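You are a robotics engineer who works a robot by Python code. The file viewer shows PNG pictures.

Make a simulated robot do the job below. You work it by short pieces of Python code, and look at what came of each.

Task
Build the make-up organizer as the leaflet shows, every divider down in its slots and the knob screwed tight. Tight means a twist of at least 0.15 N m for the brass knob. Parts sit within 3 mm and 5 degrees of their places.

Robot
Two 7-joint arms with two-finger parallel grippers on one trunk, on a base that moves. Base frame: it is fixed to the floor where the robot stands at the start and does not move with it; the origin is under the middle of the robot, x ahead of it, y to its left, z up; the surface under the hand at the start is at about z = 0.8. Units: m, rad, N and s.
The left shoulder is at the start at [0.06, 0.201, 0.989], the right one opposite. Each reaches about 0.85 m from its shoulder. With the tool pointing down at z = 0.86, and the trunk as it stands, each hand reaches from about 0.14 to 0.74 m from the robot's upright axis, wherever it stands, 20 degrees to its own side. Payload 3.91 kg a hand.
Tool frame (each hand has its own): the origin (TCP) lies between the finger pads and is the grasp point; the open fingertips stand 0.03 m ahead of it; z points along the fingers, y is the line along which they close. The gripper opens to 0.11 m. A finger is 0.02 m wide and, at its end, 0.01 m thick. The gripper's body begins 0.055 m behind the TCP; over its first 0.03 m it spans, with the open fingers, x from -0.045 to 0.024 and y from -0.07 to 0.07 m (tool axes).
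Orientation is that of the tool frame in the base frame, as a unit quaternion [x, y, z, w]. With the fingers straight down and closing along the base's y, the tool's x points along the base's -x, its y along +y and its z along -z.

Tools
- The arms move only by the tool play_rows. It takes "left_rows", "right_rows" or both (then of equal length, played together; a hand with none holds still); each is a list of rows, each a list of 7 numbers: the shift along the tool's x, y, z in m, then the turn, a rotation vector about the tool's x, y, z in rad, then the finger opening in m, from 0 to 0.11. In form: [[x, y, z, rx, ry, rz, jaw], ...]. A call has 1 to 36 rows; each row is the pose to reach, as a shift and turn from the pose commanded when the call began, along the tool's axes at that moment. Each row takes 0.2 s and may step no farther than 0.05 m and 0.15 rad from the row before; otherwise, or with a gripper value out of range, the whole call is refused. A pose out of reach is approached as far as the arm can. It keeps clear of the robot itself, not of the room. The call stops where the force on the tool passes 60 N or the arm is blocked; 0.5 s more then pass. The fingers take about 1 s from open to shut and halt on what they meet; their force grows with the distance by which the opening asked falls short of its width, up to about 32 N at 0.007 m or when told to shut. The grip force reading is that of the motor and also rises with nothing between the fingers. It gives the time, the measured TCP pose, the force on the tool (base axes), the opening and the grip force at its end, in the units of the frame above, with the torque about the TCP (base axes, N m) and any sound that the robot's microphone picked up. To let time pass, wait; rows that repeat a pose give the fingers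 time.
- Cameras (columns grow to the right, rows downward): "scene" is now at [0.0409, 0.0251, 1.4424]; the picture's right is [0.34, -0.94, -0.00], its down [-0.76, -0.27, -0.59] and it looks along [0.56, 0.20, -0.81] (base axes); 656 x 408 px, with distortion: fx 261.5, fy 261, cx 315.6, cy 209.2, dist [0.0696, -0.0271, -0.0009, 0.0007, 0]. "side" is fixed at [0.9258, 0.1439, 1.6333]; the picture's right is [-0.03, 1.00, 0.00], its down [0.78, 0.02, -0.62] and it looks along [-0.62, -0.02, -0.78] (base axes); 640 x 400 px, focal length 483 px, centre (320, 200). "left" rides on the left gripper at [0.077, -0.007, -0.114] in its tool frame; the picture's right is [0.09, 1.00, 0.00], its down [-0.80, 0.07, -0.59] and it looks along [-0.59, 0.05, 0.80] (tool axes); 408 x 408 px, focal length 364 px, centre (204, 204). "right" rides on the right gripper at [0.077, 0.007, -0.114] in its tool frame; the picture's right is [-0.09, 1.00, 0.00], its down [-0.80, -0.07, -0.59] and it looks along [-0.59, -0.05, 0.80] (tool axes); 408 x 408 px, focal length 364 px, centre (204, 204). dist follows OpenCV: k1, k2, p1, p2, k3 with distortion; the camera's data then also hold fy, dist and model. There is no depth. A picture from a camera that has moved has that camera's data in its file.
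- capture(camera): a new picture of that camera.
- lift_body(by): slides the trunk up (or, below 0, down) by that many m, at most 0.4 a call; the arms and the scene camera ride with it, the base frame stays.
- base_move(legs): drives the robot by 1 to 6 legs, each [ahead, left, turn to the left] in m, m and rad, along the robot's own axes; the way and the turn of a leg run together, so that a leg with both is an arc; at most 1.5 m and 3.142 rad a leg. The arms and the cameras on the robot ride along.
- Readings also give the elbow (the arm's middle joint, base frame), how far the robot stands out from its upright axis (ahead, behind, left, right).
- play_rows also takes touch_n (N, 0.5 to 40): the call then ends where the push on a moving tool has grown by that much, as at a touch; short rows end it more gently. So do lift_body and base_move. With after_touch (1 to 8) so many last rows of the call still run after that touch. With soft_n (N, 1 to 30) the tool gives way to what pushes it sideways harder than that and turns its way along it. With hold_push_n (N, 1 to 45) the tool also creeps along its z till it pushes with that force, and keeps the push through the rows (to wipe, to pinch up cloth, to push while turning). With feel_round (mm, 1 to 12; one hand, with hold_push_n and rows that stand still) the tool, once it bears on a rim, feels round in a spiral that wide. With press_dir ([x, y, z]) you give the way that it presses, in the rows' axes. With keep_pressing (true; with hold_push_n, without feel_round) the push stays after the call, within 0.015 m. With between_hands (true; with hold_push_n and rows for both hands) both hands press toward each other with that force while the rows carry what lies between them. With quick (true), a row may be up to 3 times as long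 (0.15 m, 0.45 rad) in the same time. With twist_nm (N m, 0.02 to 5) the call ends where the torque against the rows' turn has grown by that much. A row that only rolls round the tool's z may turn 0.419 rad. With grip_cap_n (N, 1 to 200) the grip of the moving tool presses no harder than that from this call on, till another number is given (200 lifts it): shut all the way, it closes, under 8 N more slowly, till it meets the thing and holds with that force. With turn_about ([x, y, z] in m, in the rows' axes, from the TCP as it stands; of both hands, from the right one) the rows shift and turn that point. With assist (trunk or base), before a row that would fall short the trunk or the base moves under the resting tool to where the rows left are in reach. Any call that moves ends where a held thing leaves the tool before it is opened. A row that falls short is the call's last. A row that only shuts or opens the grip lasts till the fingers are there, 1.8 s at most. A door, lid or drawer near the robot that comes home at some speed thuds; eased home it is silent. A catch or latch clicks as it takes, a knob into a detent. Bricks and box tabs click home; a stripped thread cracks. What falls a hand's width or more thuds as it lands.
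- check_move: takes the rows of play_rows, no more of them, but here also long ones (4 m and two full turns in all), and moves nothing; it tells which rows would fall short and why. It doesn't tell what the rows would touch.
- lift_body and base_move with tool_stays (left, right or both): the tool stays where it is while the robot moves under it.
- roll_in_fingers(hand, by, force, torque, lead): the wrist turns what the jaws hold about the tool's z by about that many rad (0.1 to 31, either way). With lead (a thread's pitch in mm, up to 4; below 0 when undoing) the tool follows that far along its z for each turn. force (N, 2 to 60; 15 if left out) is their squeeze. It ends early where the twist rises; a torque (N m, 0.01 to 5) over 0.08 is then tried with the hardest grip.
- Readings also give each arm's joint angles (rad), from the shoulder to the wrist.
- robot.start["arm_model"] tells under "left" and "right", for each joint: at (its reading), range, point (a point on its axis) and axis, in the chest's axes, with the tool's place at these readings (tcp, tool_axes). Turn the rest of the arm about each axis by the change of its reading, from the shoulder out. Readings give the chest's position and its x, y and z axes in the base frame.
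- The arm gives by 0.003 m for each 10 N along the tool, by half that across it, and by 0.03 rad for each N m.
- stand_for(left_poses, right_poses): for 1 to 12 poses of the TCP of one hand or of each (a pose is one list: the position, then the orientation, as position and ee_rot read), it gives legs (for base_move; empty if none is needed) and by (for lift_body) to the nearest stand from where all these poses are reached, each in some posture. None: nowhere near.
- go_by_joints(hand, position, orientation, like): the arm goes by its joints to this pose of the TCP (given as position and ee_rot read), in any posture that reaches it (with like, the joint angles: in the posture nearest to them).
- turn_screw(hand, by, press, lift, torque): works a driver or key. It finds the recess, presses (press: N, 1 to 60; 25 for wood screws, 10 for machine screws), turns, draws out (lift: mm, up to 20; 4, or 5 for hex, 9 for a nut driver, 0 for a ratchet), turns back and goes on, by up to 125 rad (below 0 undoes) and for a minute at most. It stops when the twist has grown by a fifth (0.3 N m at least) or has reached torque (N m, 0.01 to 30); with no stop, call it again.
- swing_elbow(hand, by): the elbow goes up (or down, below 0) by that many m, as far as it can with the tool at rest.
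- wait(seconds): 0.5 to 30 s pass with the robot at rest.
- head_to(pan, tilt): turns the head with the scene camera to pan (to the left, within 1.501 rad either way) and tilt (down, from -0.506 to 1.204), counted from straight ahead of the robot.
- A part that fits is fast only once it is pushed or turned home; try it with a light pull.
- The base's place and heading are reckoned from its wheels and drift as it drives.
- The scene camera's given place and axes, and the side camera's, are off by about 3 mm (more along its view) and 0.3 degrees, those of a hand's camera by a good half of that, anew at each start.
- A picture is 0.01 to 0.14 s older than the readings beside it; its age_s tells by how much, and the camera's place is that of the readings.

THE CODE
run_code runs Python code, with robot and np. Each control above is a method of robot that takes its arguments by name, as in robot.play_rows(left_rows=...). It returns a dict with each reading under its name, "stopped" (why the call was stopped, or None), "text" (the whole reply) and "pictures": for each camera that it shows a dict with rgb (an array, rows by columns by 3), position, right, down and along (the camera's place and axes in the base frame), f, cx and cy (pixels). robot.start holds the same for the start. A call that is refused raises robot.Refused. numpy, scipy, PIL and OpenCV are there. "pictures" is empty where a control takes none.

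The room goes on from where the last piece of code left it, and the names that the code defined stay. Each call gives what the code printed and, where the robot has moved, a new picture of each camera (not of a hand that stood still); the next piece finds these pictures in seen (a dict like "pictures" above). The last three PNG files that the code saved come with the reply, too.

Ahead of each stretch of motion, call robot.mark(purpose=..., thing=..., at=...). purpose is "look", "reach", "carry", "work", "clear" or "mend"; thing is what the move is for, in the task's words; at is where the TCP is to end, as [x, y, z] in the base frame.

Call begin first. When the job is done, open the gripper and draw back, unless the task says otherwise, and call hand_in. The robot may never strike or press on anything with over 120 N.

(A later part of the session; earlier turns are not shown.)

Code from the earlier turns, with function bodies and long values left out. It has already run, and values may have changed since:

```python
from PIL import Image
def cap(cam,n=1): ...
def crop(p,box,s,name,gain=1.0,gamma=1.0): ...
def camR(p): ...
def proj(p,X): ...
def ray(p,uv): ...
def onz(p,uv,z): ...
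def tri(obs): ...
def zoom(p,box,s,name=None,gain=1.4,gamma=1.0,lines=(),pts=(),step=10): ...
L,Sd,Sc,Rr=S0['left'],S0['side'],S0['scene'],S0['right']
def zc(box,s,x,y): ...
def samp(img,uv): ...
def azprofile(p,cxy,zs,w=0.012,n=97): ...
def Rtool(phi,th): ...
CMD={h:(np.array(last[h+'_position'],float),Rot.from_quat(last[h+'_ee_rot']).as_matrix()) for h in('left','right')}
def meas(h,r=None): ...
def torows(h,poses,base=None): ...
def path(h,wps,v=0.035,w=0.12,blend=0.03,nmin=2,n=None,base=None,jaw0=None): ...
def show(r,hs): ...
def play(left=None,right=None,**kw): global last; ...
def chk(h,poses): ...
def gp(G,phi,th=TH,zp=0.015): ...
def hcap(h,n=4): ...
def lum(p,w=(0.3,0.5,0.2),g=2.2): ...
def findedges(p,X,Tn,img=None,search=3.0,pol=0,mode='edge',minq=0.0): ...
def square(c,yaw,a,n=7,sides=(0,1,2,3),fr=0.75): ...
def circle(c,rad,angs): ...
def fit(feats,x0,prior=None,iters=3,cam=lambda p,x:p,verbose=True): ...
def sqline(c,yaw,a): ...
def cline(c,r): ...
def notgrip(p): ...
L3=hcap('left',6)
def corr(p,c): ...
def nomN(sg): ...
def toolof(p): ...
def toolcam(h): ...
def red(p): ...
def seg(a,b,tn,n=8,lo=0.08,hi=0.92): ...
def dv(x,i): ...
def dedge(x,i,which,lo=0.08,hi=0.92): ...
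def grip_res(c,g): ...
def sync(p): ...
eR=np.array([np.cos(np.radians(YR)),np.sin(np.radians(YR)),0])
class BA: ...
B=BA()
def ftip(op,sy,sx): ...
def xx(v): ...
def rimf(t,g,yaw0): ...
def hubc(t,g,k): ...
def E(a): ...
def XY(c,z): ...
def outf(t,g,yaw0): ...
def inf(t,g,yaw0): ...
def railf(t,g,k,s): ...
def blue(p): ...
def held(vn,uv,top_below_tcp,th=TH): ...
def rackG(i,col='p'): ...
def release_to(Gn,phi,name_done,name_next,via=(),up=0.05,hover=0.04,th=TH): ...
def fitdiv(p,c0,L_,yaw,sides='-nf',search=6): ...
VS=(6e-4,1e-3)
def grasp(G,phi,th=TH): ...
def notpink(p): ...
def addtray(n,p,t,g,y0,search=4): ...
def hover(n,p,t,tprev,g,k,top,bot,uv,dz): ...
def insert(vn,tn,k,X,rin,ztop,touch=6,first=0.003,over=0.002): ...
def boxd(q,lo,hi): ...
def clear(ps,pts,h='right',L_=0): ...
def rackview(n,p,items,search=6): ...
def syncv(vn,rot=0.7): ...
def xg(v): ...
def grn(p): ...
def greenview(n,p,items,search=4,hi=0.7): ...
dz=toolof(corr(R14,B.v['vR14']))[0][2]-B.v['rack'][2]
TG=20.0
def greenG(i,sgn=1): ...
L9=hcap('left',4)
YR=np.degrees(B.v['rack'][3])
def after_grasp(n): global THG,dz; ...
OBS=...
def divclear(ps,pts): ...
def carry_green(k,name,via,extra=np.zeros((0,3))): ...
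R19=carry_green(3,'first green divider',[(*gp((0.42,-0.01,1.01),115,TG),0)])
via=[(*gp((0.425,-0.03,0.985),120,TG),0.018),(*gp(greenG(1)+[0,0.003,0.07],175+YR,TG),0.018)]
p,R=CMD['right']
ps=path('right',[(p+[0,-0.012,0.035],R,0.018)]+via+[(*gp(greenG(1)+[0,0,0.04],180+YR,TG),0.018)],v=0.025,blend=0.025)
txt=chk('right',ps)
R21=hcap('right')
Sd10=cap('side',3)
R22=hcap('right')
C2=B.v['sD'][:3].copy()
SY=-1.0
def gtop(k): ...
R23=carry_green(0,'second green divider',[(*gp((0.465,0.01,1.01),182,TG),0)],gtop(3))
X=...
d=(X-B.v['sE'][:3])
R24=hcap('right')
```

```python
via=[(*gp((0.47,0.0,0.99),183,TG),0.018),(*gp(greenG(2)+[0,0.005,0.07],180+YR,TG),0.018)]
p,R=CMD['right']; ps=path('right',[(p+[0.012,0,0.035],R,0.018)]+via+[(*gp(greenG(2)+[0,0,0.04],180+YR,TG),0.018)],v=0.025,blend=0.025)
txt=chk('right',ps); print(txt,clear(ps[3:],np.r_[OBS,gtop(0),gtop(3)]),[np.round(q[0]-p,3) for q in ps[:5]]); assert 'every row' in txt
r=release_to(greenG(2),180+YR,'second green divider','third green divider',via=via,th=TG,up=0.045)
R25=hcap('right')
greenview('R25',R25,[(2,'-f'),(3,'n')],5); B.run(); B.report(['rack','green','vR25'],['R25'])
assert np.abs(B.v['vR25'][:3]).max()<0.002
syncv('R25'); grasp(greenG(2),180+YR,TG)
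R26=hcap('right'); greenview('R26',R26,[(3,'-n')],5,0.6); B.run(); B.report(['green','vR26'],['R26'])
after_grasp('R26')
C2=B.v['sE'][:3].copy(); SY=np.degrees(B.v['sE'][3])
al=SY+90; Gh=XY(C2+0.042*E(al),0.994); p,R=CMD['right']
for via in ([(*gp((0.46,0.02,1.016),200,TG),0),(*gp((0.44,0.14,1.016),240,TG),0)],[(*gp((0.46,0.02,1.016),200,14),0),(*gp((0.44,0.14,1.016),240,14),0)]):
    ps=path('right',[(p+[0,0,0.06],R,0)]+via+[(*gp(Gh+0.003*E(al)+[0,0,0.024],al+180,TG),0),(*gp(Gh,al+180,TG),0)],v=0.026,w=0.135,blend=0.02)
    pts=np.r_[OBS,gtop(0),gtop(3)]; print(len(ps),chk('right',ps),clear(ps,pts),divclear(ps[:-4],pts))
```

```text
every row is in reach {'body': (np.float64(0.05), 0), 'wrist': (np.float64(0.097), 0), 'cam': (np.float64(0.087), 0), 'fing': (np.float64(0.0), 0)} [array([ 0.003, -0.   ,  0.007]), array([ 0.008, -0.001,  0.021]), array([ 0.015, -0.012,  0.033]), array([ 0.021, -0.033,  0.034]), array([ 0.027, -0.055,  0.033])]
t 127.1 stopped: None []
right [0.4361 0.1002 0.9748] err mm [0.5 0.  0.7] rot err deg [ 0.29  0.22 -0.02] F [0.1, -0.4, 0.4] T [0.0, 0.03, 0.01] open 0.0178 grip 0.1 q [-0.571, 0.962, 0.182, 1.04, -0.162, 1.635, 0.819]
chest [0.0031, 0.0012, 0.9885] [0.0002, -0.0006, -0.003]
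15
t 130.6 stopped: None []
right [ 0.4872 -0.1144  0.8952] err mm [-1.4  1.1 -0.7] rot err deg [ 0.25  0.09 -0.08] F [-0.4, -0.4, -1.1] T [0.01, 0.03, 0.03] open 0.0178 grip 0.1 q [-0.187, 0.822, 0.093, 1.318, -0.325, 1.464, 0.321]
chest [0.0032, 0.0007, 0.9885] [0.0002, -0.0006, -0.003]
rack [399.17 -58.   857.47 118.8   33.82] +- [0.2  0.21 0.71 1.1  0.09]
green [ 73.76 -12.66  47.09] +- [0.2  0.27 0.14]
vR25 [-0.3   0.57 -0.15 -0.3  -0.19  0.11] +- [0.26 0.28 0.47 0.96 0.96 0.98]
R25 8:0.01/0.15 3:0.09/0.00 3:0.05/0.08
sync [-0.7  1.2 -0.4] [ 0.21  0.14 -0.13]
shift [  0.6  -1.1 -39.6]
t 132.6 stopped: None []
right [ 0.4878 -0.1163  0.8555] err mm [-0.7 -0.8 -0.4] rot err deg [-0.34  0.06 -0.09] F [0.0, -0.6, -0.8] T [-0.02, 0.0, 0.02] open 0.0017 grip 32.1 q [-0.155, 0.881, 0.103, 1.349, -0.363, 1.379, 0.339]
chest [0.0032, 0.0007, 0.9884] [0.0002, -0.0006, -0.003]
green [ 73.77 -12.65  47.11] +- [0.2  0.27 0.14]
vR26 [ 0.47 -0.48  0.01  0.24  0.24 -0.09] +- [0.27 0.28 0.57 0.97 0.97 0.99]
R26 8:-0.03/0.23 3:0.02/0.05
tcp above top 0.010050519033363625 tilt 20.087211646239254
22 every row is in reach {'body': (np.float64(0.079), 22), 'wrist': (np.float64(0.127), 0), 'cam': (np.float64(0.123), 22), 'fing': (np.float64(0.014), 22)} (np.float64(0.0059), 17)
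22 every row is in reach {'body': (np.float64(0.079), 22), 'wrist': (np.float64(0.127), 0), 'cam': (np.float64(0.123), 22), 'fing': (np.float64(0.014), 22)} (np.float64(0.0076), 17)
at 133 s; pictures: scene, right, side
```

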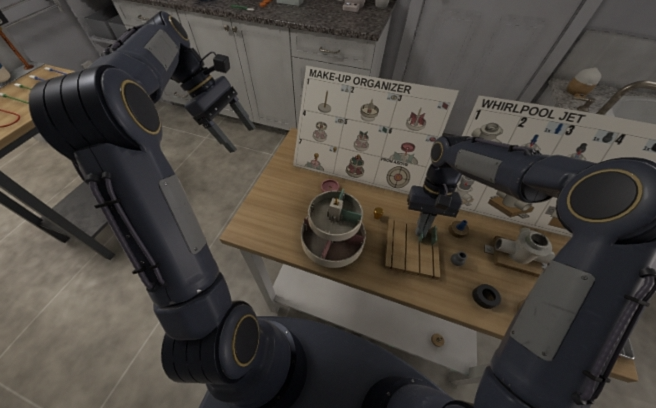

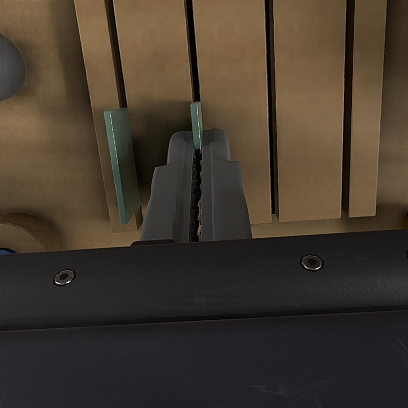

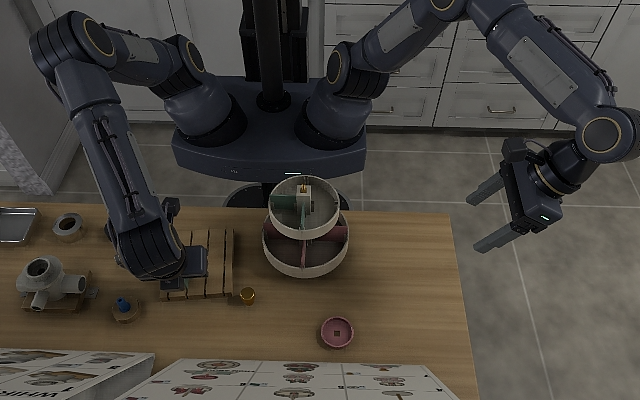

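```python
Sd11=cap('side',3); zoom(Sd11,(255,165,355,285),9,'c.png')
p,R=R24['cmd']; p=p+[0,0,0.002]
via0=[(*gp((0.47,0.0,0.99),183,TG),0.018),(*gp(greenG(2)+[0,0.005,0.07],180+YR,TG),0.018)]
ps0=path('right',[(p+[0.012,0,0.045],R,0.018)]+via0+[(*gp(greenG(2)+[0,0,0.04],180+YR,TG),0.018)],v=0.025,blend=0.025,base=(p,R))
print([np.round(q[0]-p,3) for q in ps0[:5]])
p,R=CMD['right']
via=[(*gp((0.462,0.02,1.02),200,TG),0),(*gp((0.448,0.125,1.022),235,TG),0),(*gp((0.415,0.155,1.022),258,TG),0)]
ps=path('right',[(p+[0,0,0.06],R,0)]+via+[(*gp(Gh+0.003*E(al)+[0,0,0.024],al+180,TG),0),(*gp(Gh,al+180,TG),0)],v=0.026,w=0.135,blend=0.02)
print(len(ps),chk('right',ps),clear(ps,pts),[divclear([q],pts)[0] for q in ps])
```

```text
[array([ 0.002, -0.   ,  0.008]), array([ 0.006, -0.   ,  0.024]), array([ 0.013, -0.007,  0.039]), array([ 0.019, -0.026,  0.041]), array([ 0.025, -0.049,  0.038])]
22 every row is in reach {'body': (np.float64(0.079), 22), 'wrist': (np.float64(0.127), 0), 'cam': (np.float64(0.123), 22), 'fing': (np.float64(0.014), 22)} [np.float64(0.1448), np.float64(0.1431), np.float64(0.1421), np.float64(0.1321), np.float64(0.1154), np.float64(0.1014), np.float64(0.0918), np.float64(0.0827), np.float64(0.0657), np.float64(0.0536), np.float64(0.0455), np.float64(0.0382), np.float64(0.0321), np.float64(0.0218), np.float64(0.0218), np.float64(0.0226), np.float64(0.0166), np.float64(0.0144), np.float64(0.0124), np.float64(0.0101), np.float64(0.0109), np.float64(0.009)]
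at 133 s; pictures: scene, side, c.png
```

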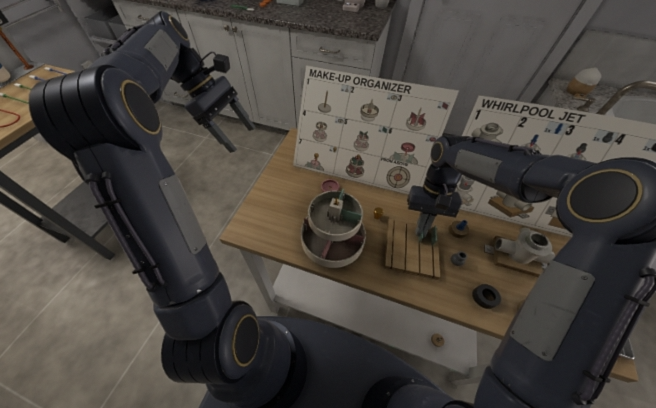

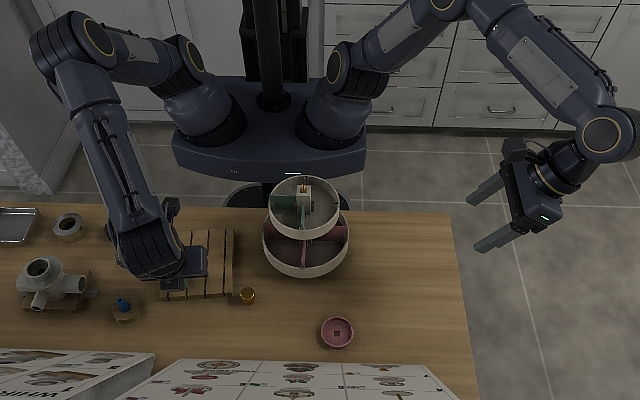

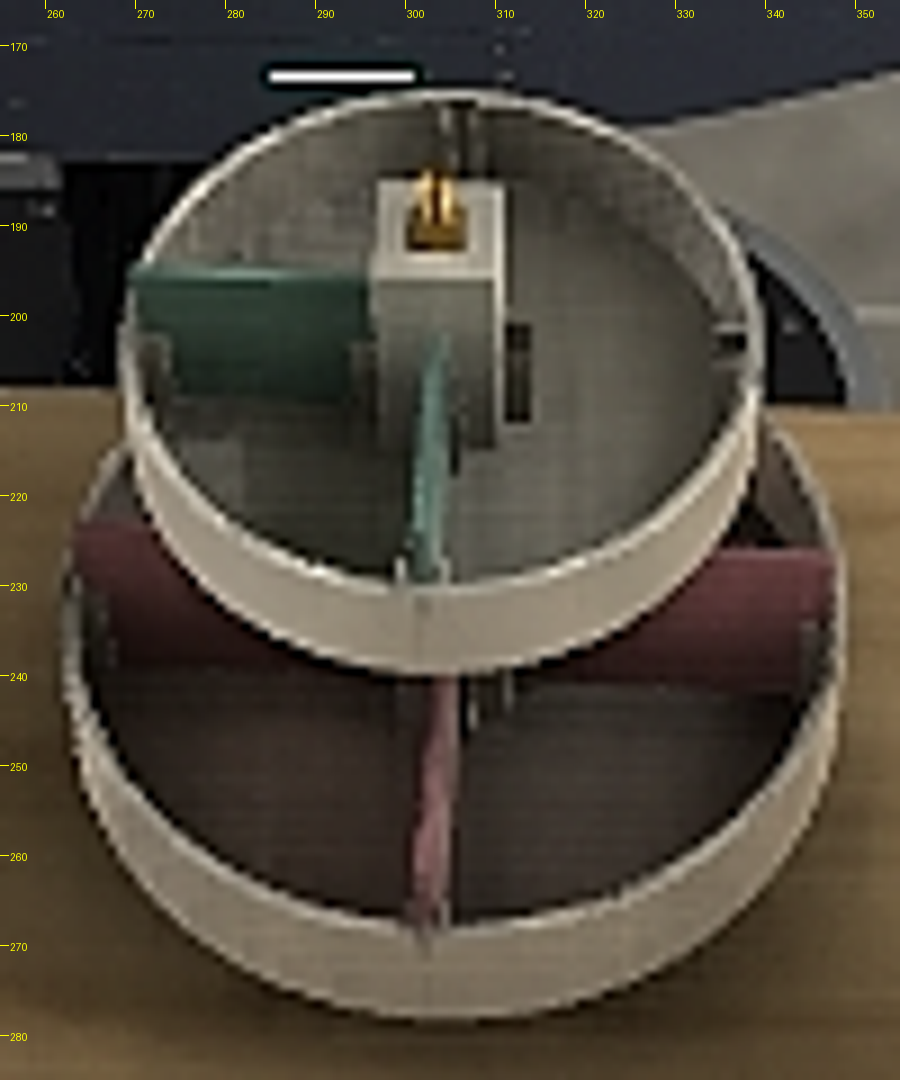

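```python
R27=carry_green(1,'third green divider',via,np.r_[gtop(0),gtop(3)])
```

```text
22 every row is in reach {'body': (np.float64(0.079), 22), 'wrist': (np.float64(0.127), 0), 'cam': (np.float64(0.123), 22), 'fing': (np.float64(0.014), 22)} (np.float64(0.0144), 17)
t 137.4 stopped: None []
right [0.3919 0.1479 1.0101] err mm [ 0.3 -0.5  2. ] rot err deg [ 0.21 -0.26 -0.05] F [0.0, 0.1, 0.4] T [0.0, -0.02, -0.01] open 0.0016 grip 32.1 q [-1.028, 1.005, -0.162, 0.976, -0.274, 1.726, -0.616]
chest [0.002, 0.0016, 0.9877] [0.0002, -0.0006, -0.003]
at 137 s; pictures: scene, right, side, a.png, b.png
```

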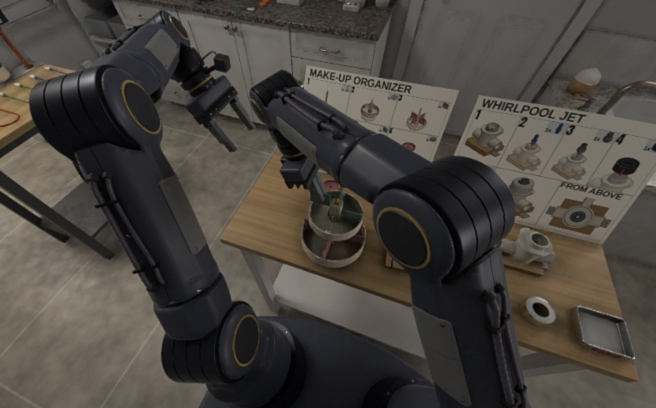

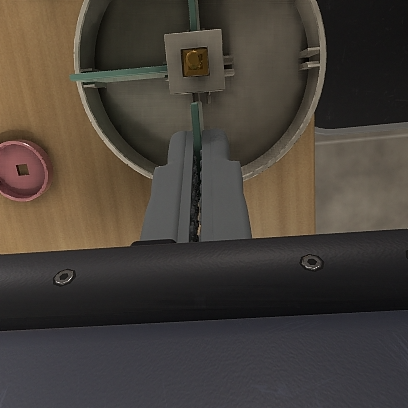

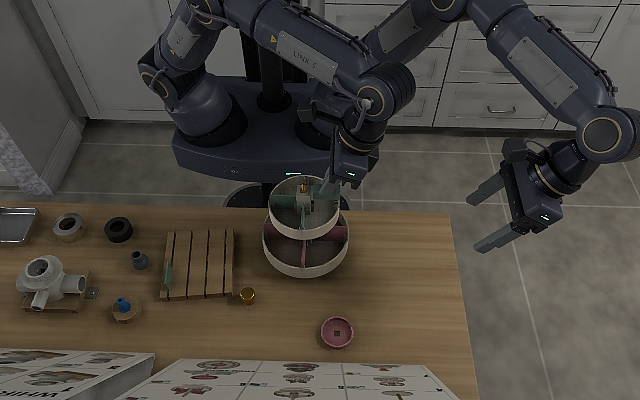

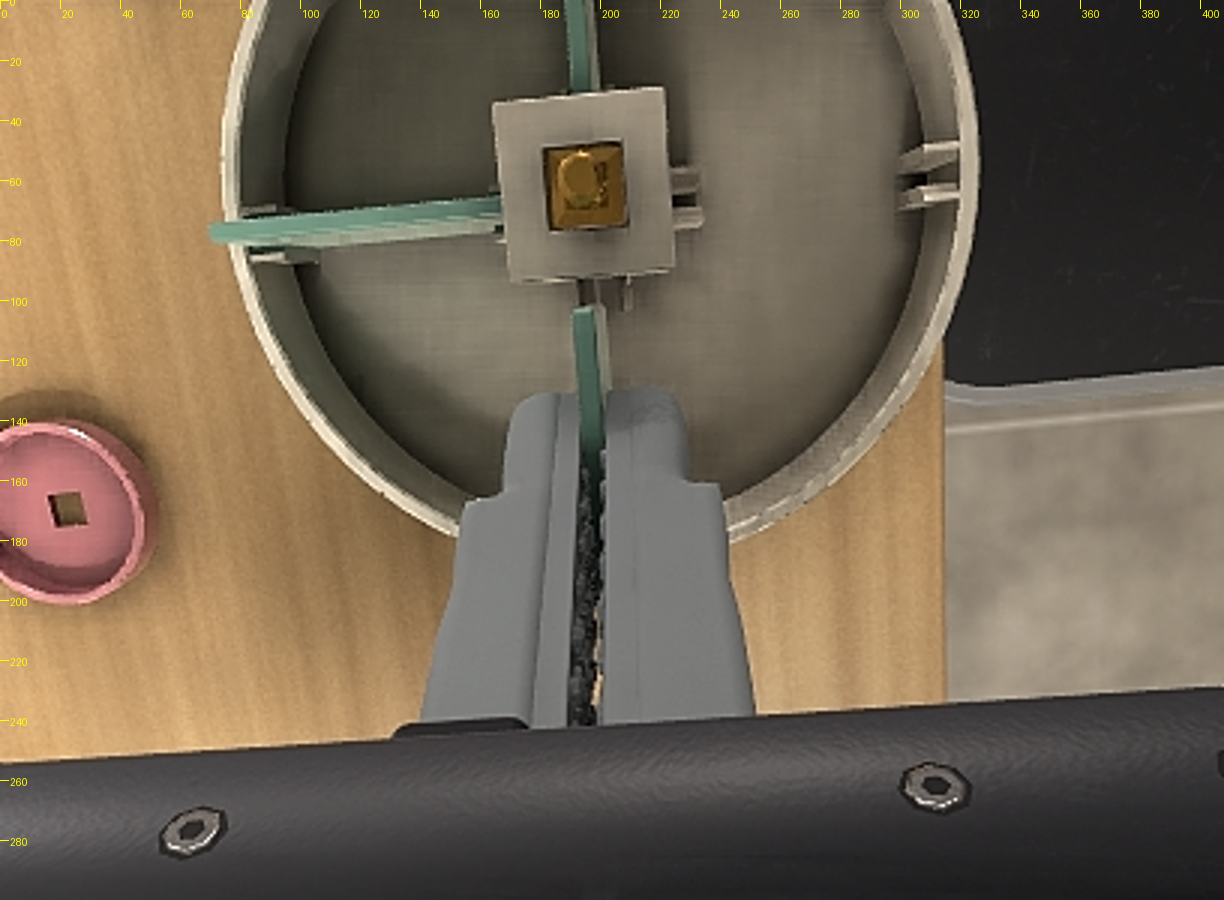

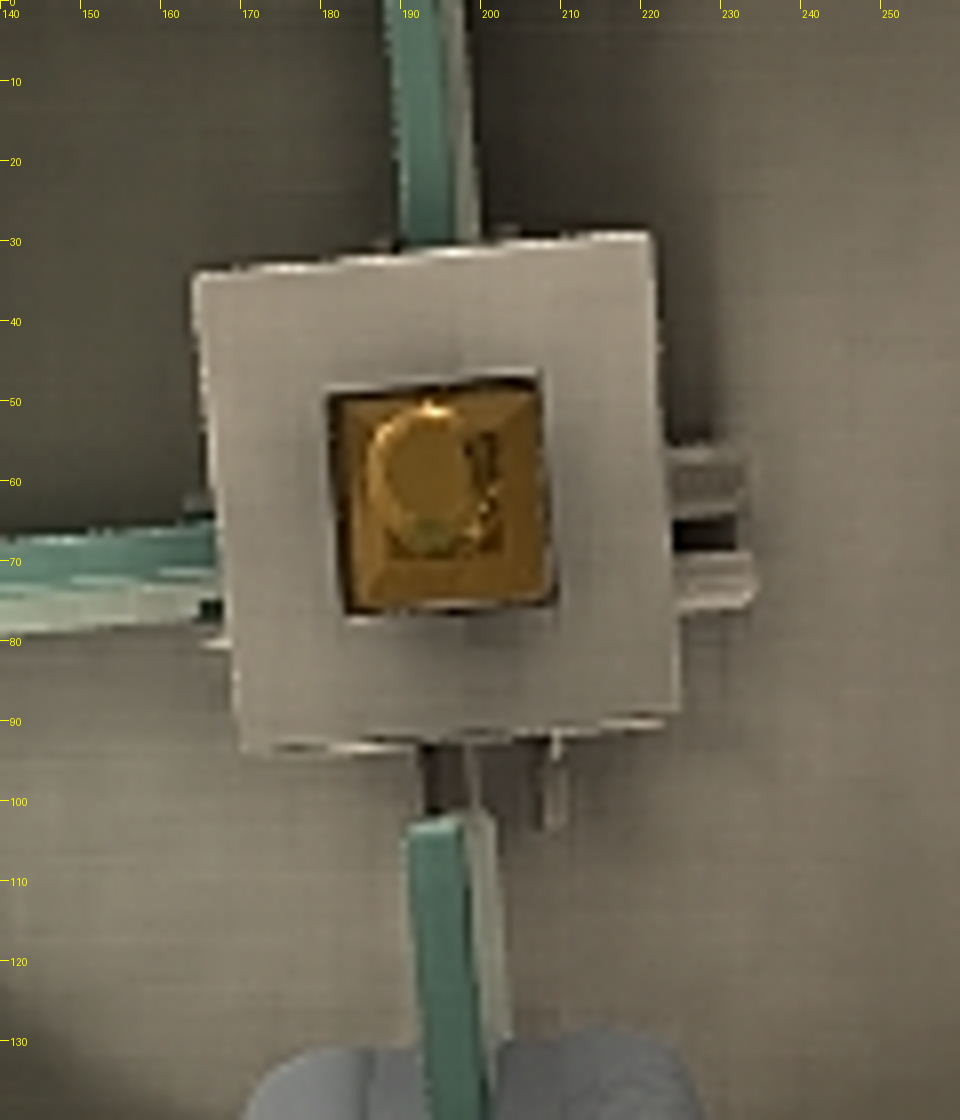

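```python
X=hover('R27',R27,'sF','sE','small',1,[(-1,(170.0,93.8)),(0,(225.1,88.9)),(1,(221.6,28.7)),(2,(163.9,34.2))],[],(194.4,102.1),dz)
d=(X-B.v['sF'][:3]); assert abs(np.hypot(*d[:2])-0.0155)<0.003
r=insert('R27','sF',1,X,0.0129,0.9630,touch=7)
R28=hcap('right'); print(X[2]-(toolof(R27)[0][2]-toolof(R28)[0][2]))
zoom(R28,(0,0,408,300),3,'a.png',step=20)
```

```text
CR [ 1.57  0.44 -0.5   1.25  0.63  0.18] +- [0.16 0.24 0.54 0.86 0.57 0.99]
small [ 62.32 -32.14  11.84] +- [0.17 0.35 0.05]
small2 [ 60.82  63.52 -56.     3.9 ] +- [0.17 0.18 4.98 0.04]
sF [390.33 101.21 979.76 -17.95] +- [0.41 0.4  0.8  2.54]
vR27 [-0.6   0.09 -0.08 -0.16  0.04 -0.02] +- [0.42 0.41 0.35 0.92 0.91 0.99]
R27 28:0.21/0.30 33:0.11/0.34 29:-0.26/0.57 3:0.06/0.17 3:-0.04/0.21 [-0.1 -0. ] [-0.3  0.2] [-0.6 -0.2] [-0.2 -0.2]
in tool [26.52  0.33 20.18] z 0.9986987455497224 radial 0.015868133385230975 lateral -0.0004774594721156973 yaw err -0.04189484200190954 lean -0.2327826957975008 tilt 19.719696279075077
shift mm [-0.47 -2.9  -0.21] turn [-0.36  0.24 -0.04]
t 140.4 stopped: stopped in row 11 (right hand): the force on the tool changed by as much as was asked; the commanded pose now lies on the row's line, as far along as the tool got []
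right [0.3913 0.1455 0.9736] err mm [-0.2 -0.4  2.8] rot err deg [-0.36  0.07  0.03] F [0.8, 0.1, 1.1] T [0.04, -0.02, 0.0] open 0.0016 grip 32.1 q [-1.016, 1.023, -0.159, 1.061, -0.278, 1.635, -0.595]
chest [0.0019, 0.0016, 0.9877] [0.0002, -0.0006, -0.003]
CMD resynced
top now about 0.9621987455497224
0.9643835589222557
at 140 s; pictures: scene, right, side, a.png
```

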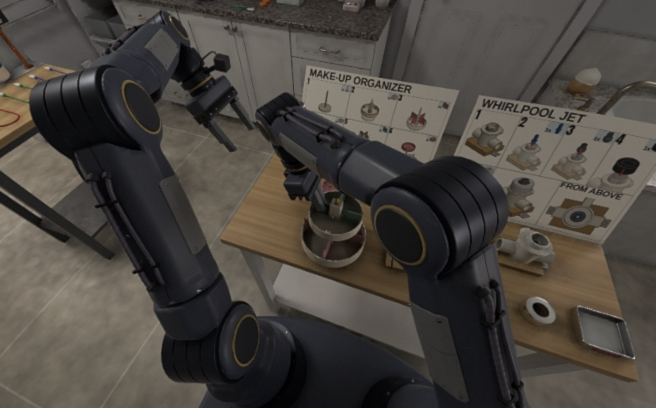

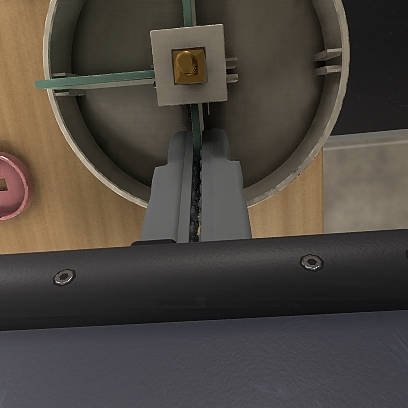

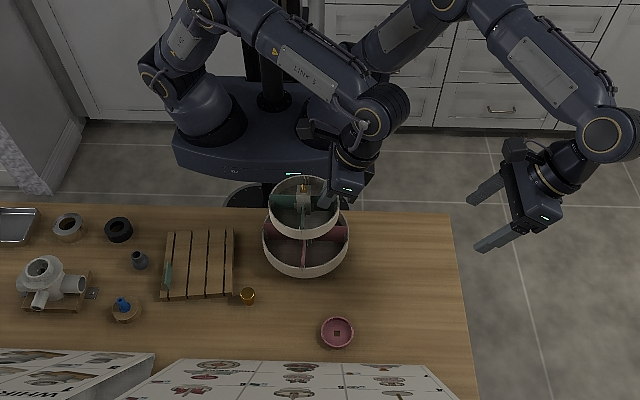

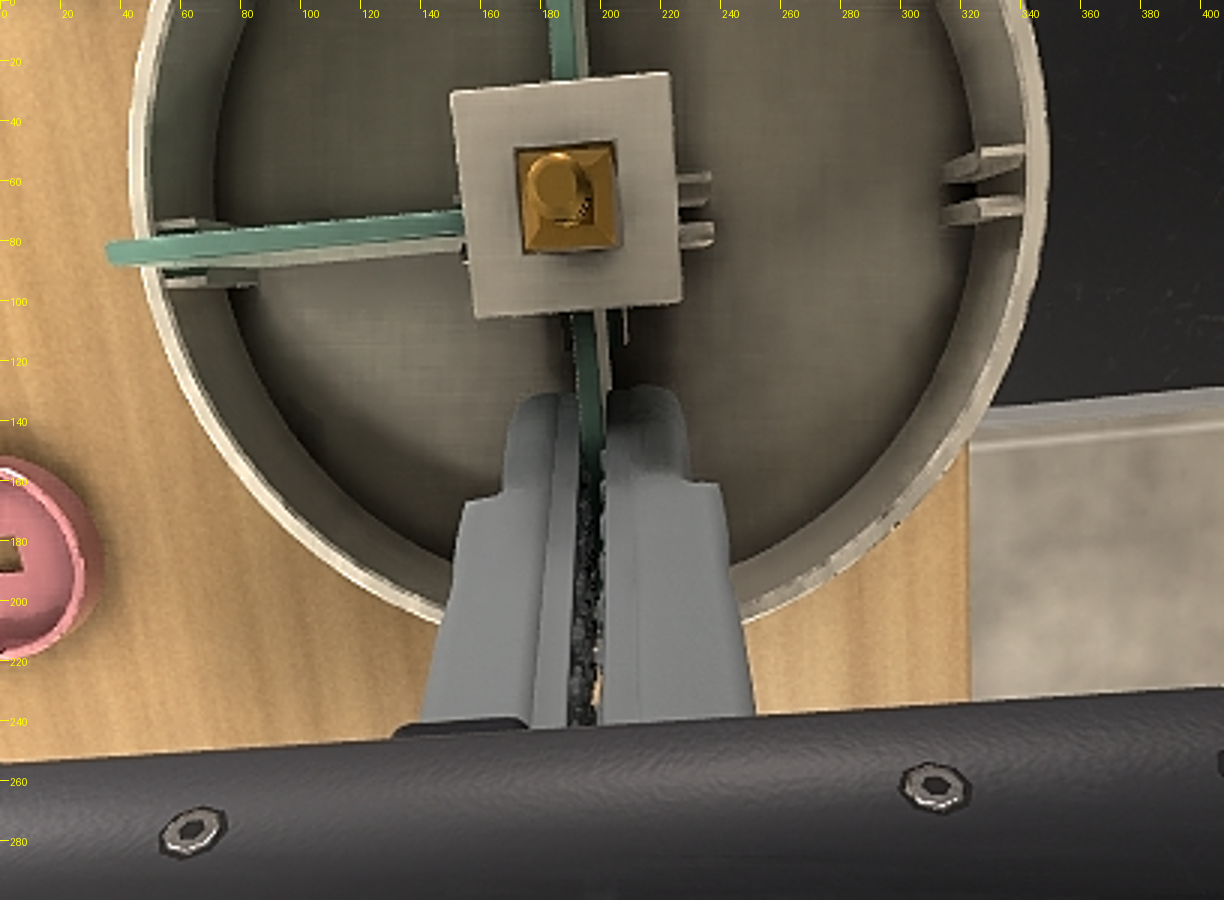

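```python
via=[(*gp((0.35,0.13,1.022),295,TG),0.018),(*gp((0.355,0.03,1.015),330,TG),0.018),(*gp(greenG(3,-1)+[-0.003,0.005,0.07],YR,TG),0.018)]
p,R=CMD['right']; ps=path('right',[(p+[0,0.012,0.047],R,0.018)]+via+[(*gp(greenG(3,-1)+[0,0,0.04],YR,TG),0.018)],v=0.025,blend=0.025)
pts=np.r_[OBS,gtop(0),gtop(3)]
txt=chk('right',ps+[(*gp(greenG(3,-1),YR,TG),0.018)]); c=clear(ps,pts); print(txt,c,[np.round(q[0]-p,3) for q in ps[:5]]); assert 'every row' in txt and c['fing'][1]<2
r=release_to(greenG(3,-1),YR,'third green divider','fourth green divider',via=via,th=TG,up=0.047)
R29=hcap('right'); Sd12=cap('side',3)
greenview('R29',R29,[(3,'+nf')],5); B.run(); B.report(['rack','green','vR29'],['R29'])
zoom(B.cam('R29'),(100,80,330,250),5,'a.png',pts=[dv(xg(B.v),3)[0]+s*0.0236*eR for s in(-1,1)])
zoom(Sd12,(255,165,355,285),9,'c.png')
```

```text
every row is in reach {'body': (np.float64(0.051), 0), 'wrist': (np.float64(0.099), 0), 'cam': (np.float64(0.089), 0), 'fing': (np.float64(0.011), 0)} [array([-0.   ,  0.002,  0.008]), array([-0.   ,  0.006,  0.024]), array([-0.003,  0.009,  0.042]), array([-0.012,  0.006,  0.051]), array([-0.023, -0.   ,  0.055])]
t 141.3 stopped: None []
right [0.3895 0.1448 0.9761] err mm [-2.  -1.1  0.5] rot err deg [-0.45  0.17  0.09] F [-0.2, 0.7, 0.0] T [0.0, 0.0, -0.01] open 0.0177 grip 0.0 q [-1.018, 1.023, -0.159, 1.058, -0.278, 1.642, -0.595]
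chest [0.002, 0.0016, 0.9877] [0.0002, -0.0006, -0.003]
24
t 146.6 stopped: None []
right [ 0.4746 -0.1532  0.8991] err mm [-1.8 -2.2  3.2] rot err deg [-0.38  0.26 -0.1 ] F [0.6, -0.4, 0.0] T [-0.02, 0.01, 0.01] open 0.0177 grip 0.1 q [-0.269, 0.415, -0.07, 1.963, -0.653, 0.572, -2.588]
chest [0.0028, 0.001, 0.9882] [0.0002, -0.0006, -0.003]
rack [399.18 -58.14 857.44 118.58  33.85] +- [0.19 0.2  0.69 1.08 0.08]
green [ 73.81 -12.65  47.17] +- [0.19 0.27 0.13]
vR29 [-0.92 -0.28  0.53  0.14 -0.44 -0.19] +- [0.32 0.36 0.47 0.97 0.96 0.99]
R29 8:-0.03/0.35 3:-0.22/0.09 3:-0.20/0.17
at 147 s; pictures: scene, right, side, a.png, c.png
```

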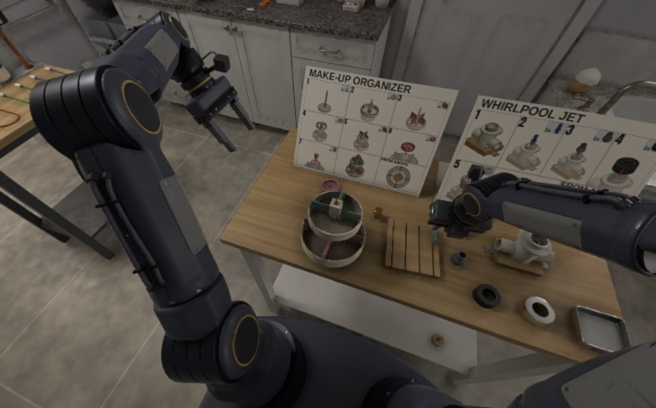

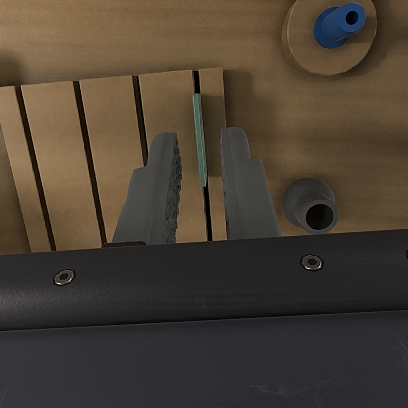

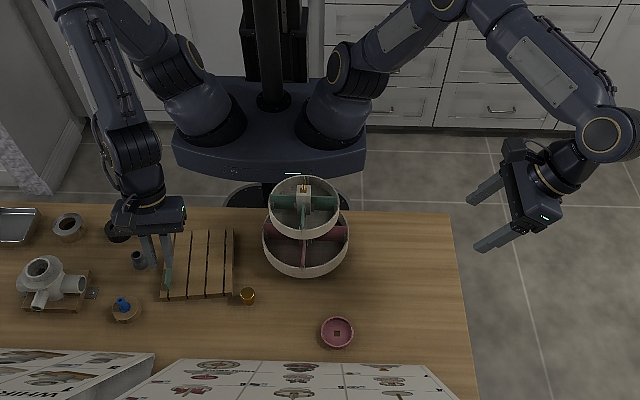

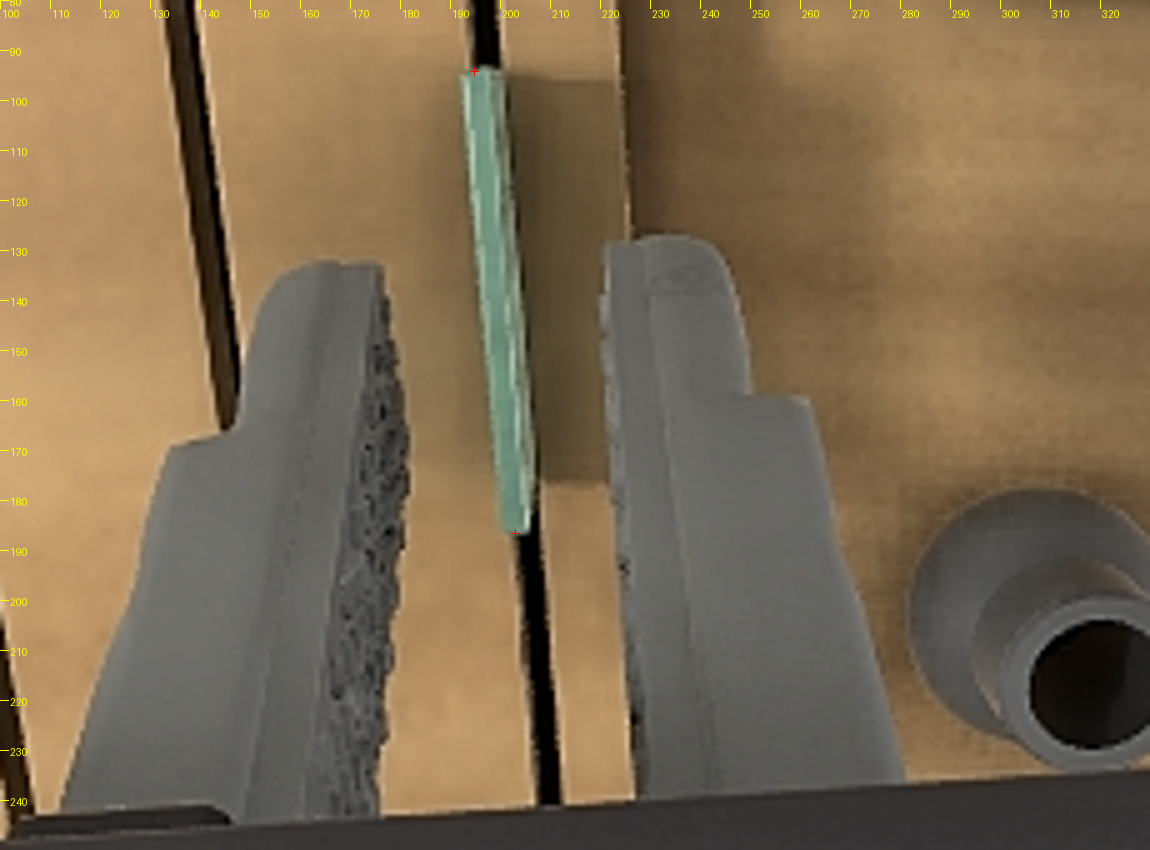

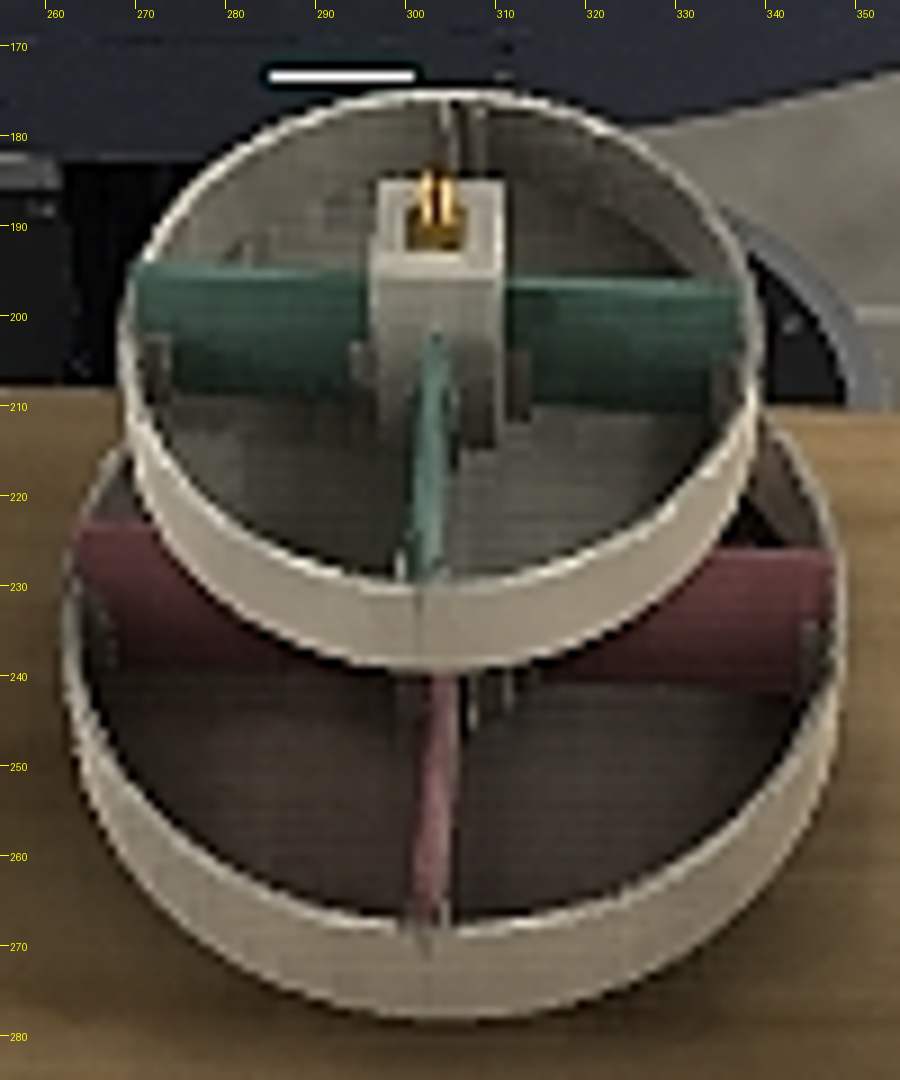

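```python
syncv('R29'); grasp(greenG(3,-1),YR,TG)
R30=hcap('right'); B.view('R30',R30,'CR',VS)
after_grasp('R30'); dz=(dz+0.011)/2
C2=B.v['sF'][:3].copy(); SY=np.degrees(B.v['sF'][3])
R31=carry_green(2,'fourth green divider',[(*gp((0.36,0.0,1.018),2,TG),0),(*gp((0.338,0.07,1.02),0,TG),0)],np.r_[gtop(0),gtop(3),gtop(1)])
```

```text
sync [-2.9 -1.7  2.4] [-0.36  0.34 -0.2 ]
shift [  2.9   1.5 -42.5]
t 148.5 stopped: None []
right [ 0.4777 -0.1507  0.8549] err mm [ 1.3  0.5 -1. ] rot err deg [0.16 0.05 0.22] F [0.2, -0.6, -0.3] T [-0.04, 0.01, -0.01] open 0.002 grip 31.7 q [-0.265, 0.518, -0.12, 1.991, -0.733, 0.426, -2.515]
chest [0.0029, 0.001, 0.9882] [0.0002, -0.0006, -0.003]
tcp above top 0.008759299952042054 tilt 19.971763341944154
19 every row is in reach {'body': (np.float64(0.075), 8), 'wrist': (np.float64(0.131), 7), 'cam': (np.float64(0.123), 19), 'fing': (np.float64(0.015), 19)} (np.float64(0.0237), 13)
t 152.7 stopped: None []
right [0.3442 0.1    1.0081] err mm [ 1.  -2.1  0. ] rot err deg [-0.01  0.19  0.46] F [-0.1, -0.4, 0.0] T [-0.04, 0.01, 0.01] open 0.0019 grip 31.9 q [-0.916, 0.539, 0.157, 1.712, -0.627, 1.119, -1.792]
chest [0.0023, 0.0019, 0.9888] [0.0002, -0.0006, -0.003]
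at 153 s; pictures: scene, right, side, a.png, b.png
```

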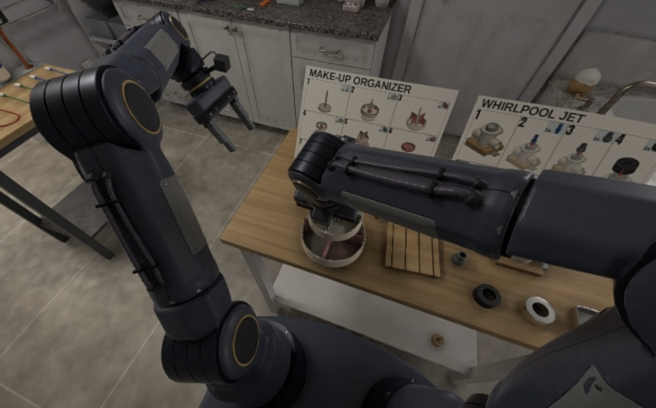

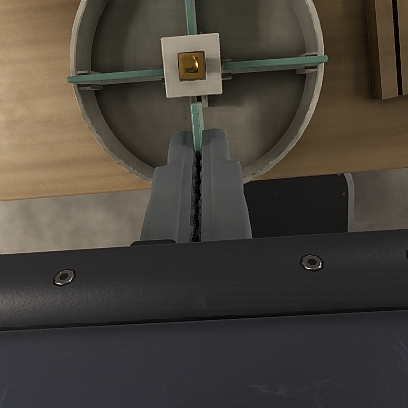

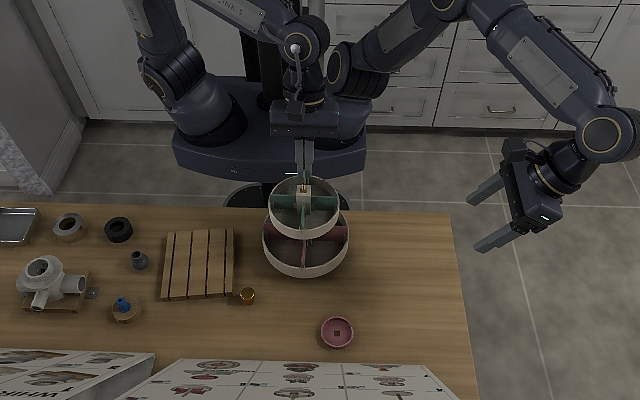

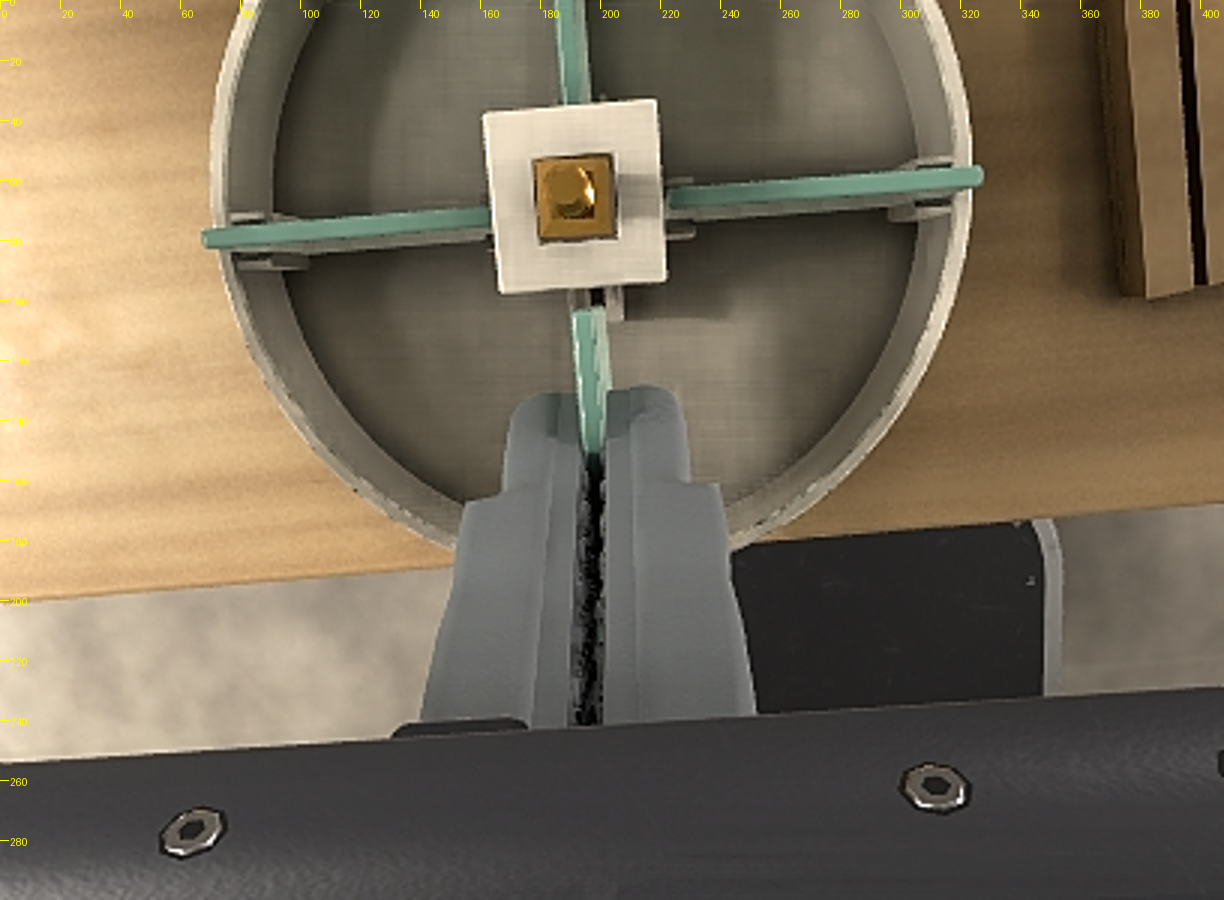

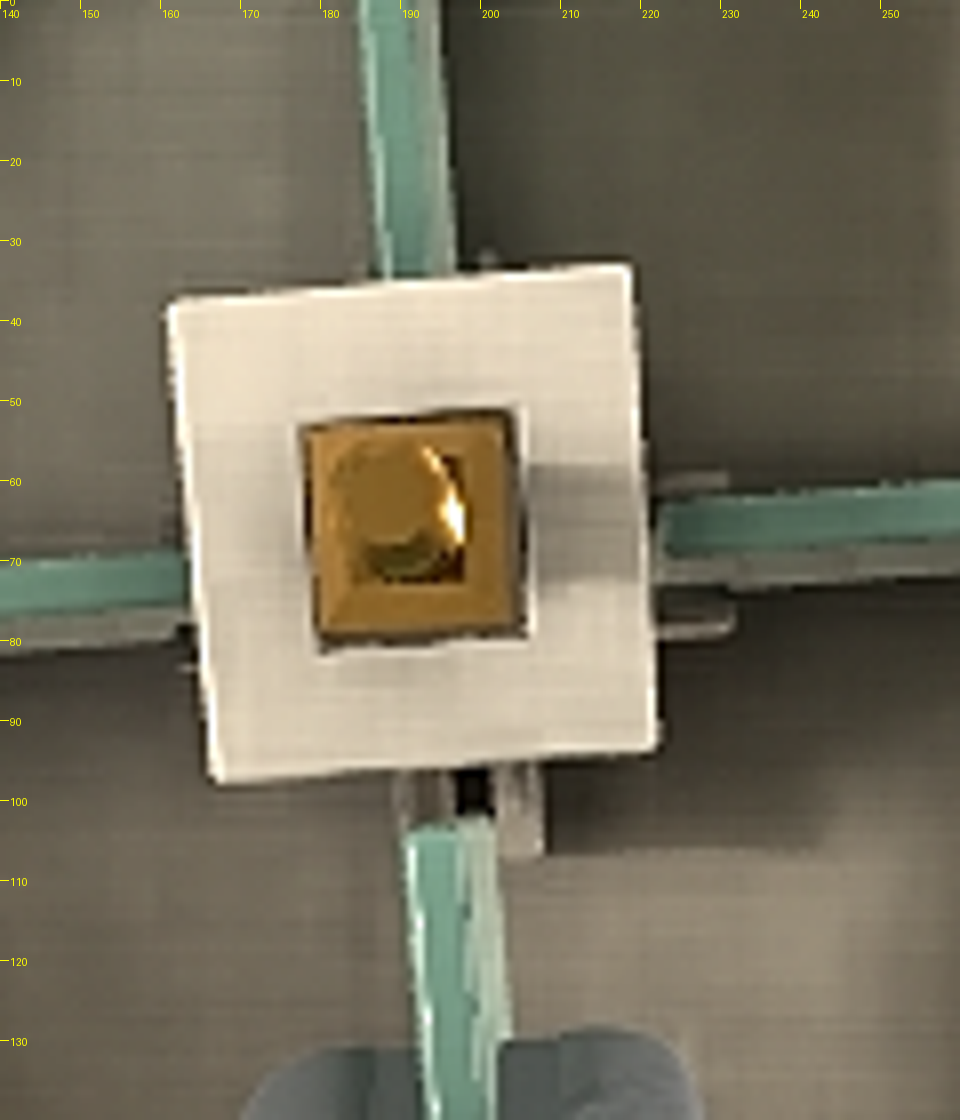

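```python
X=hover('R31',R31,'sG','sF','small',2,[(-1,(166.3,98.0)),(0,(222.3,93.4)),(1,(218.9,32.7)),(2,(160.7,37.5))],[],(194.3,103.1),dz)
d=(X-B.v['sG'][:3]); assert abs(np.hypot(*d[:2])-0.0155)<0.003
r=insert('R31','sG',2,X,0.0129,0.9630,touch=7)
R32=hcap('right'); print(X[2]-(toolof(R31)[0][2]-toolof(R32)[0][2]))
zoom(R32,(0,0,408,300),3,'a.png',step=20)
def tile(ims,name,n=3):
    w=max(i.width for i in ims);h=max(i.height for i in ims); T=Image.new('RGB',(w*n,h*((len(ims)+n-1)//n)))
    for k,i in enumerate(ims): T.paste(i,(w*(k%n),h*(k//n)))
    T.save(name)
tile([zoom(Rr,(260,140,320,200),8),zoom(R21,(315,182,375,242),8),zoom(R19,(325,150,385,210),8),zoom(R23,(80,200,140,260),8),zoom(L9,(10,0,70,60),8),zoom(Sd,(232,280,262,310),16)],'b.png')
tile([zoom(R27,(0,135,70,205),8),zoom(L,(95,155,165,225),8),zoom(L3,(0,180,70,250),8),zoom(Sd,(319,314,354,349),16)],'c.png',2)
```

```text
CR [ 1.52  0.48 -0.48  1.37  0.54  0.42] +- [0.16 0.23 0.53 0.83 0.56 0.98]
small [ 62.31 -32.14  11.85] +- [0.17 0.34 0.05]
small2 [ 60.81  63.5  -56.     3.88] +- [0.17 0.18 4.98 0.04]
sG [390.54 101.38 980.03 -20.59] +- [0.39 0.39 0.79 2.37]
vR31 [0.3  0.06 0.67 0.11 0.21 0.04] +- [0.41 0.41 0.32 0.92 0.9  0.99]
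R31 21:-0.05/0.32 33:0.06/0.44 31:-0.04/0.62 3:0.24/0.13 3:-0.25/0.17 [ 0.3 -0.1] [-0.2  0.2] [-0.3 -0. ] [-0.   0.1]
in tool [26.18  0.21 20.01] z 0.9969347383654703 radial 0.014629965180197223 lateral 0.0006834066224721344 yaw err -0.49391736883844495 lean 0.10580395558586748 tilt 19.940358894449904
shift mm [ 1.74  0.9  -0.02] turn [ 0.11 -0.03 -0.49]
t 155.3 stopped: None []
right [0.3472 0.1033 0.9726] err mm [1.  0.8 1.7] rot err deg [ 0.1  -0.42 -0.08] F [0.8, -1.3, 5.2] T [-0.06, -0.04, -0.01] open 0.0019 grip 32.3 q [-0.918, 0.585, 0.136, 1.773, -0.674, 1.021, -1.719]
chest [0.0023, 0.0019, 0.9889] [0.0002, -0.0006, -0.003]
top now about 0.9614347383654703
0.960706870980275
at 155 s; pictures: scene, right, side, a.png, b.png, c.png
```

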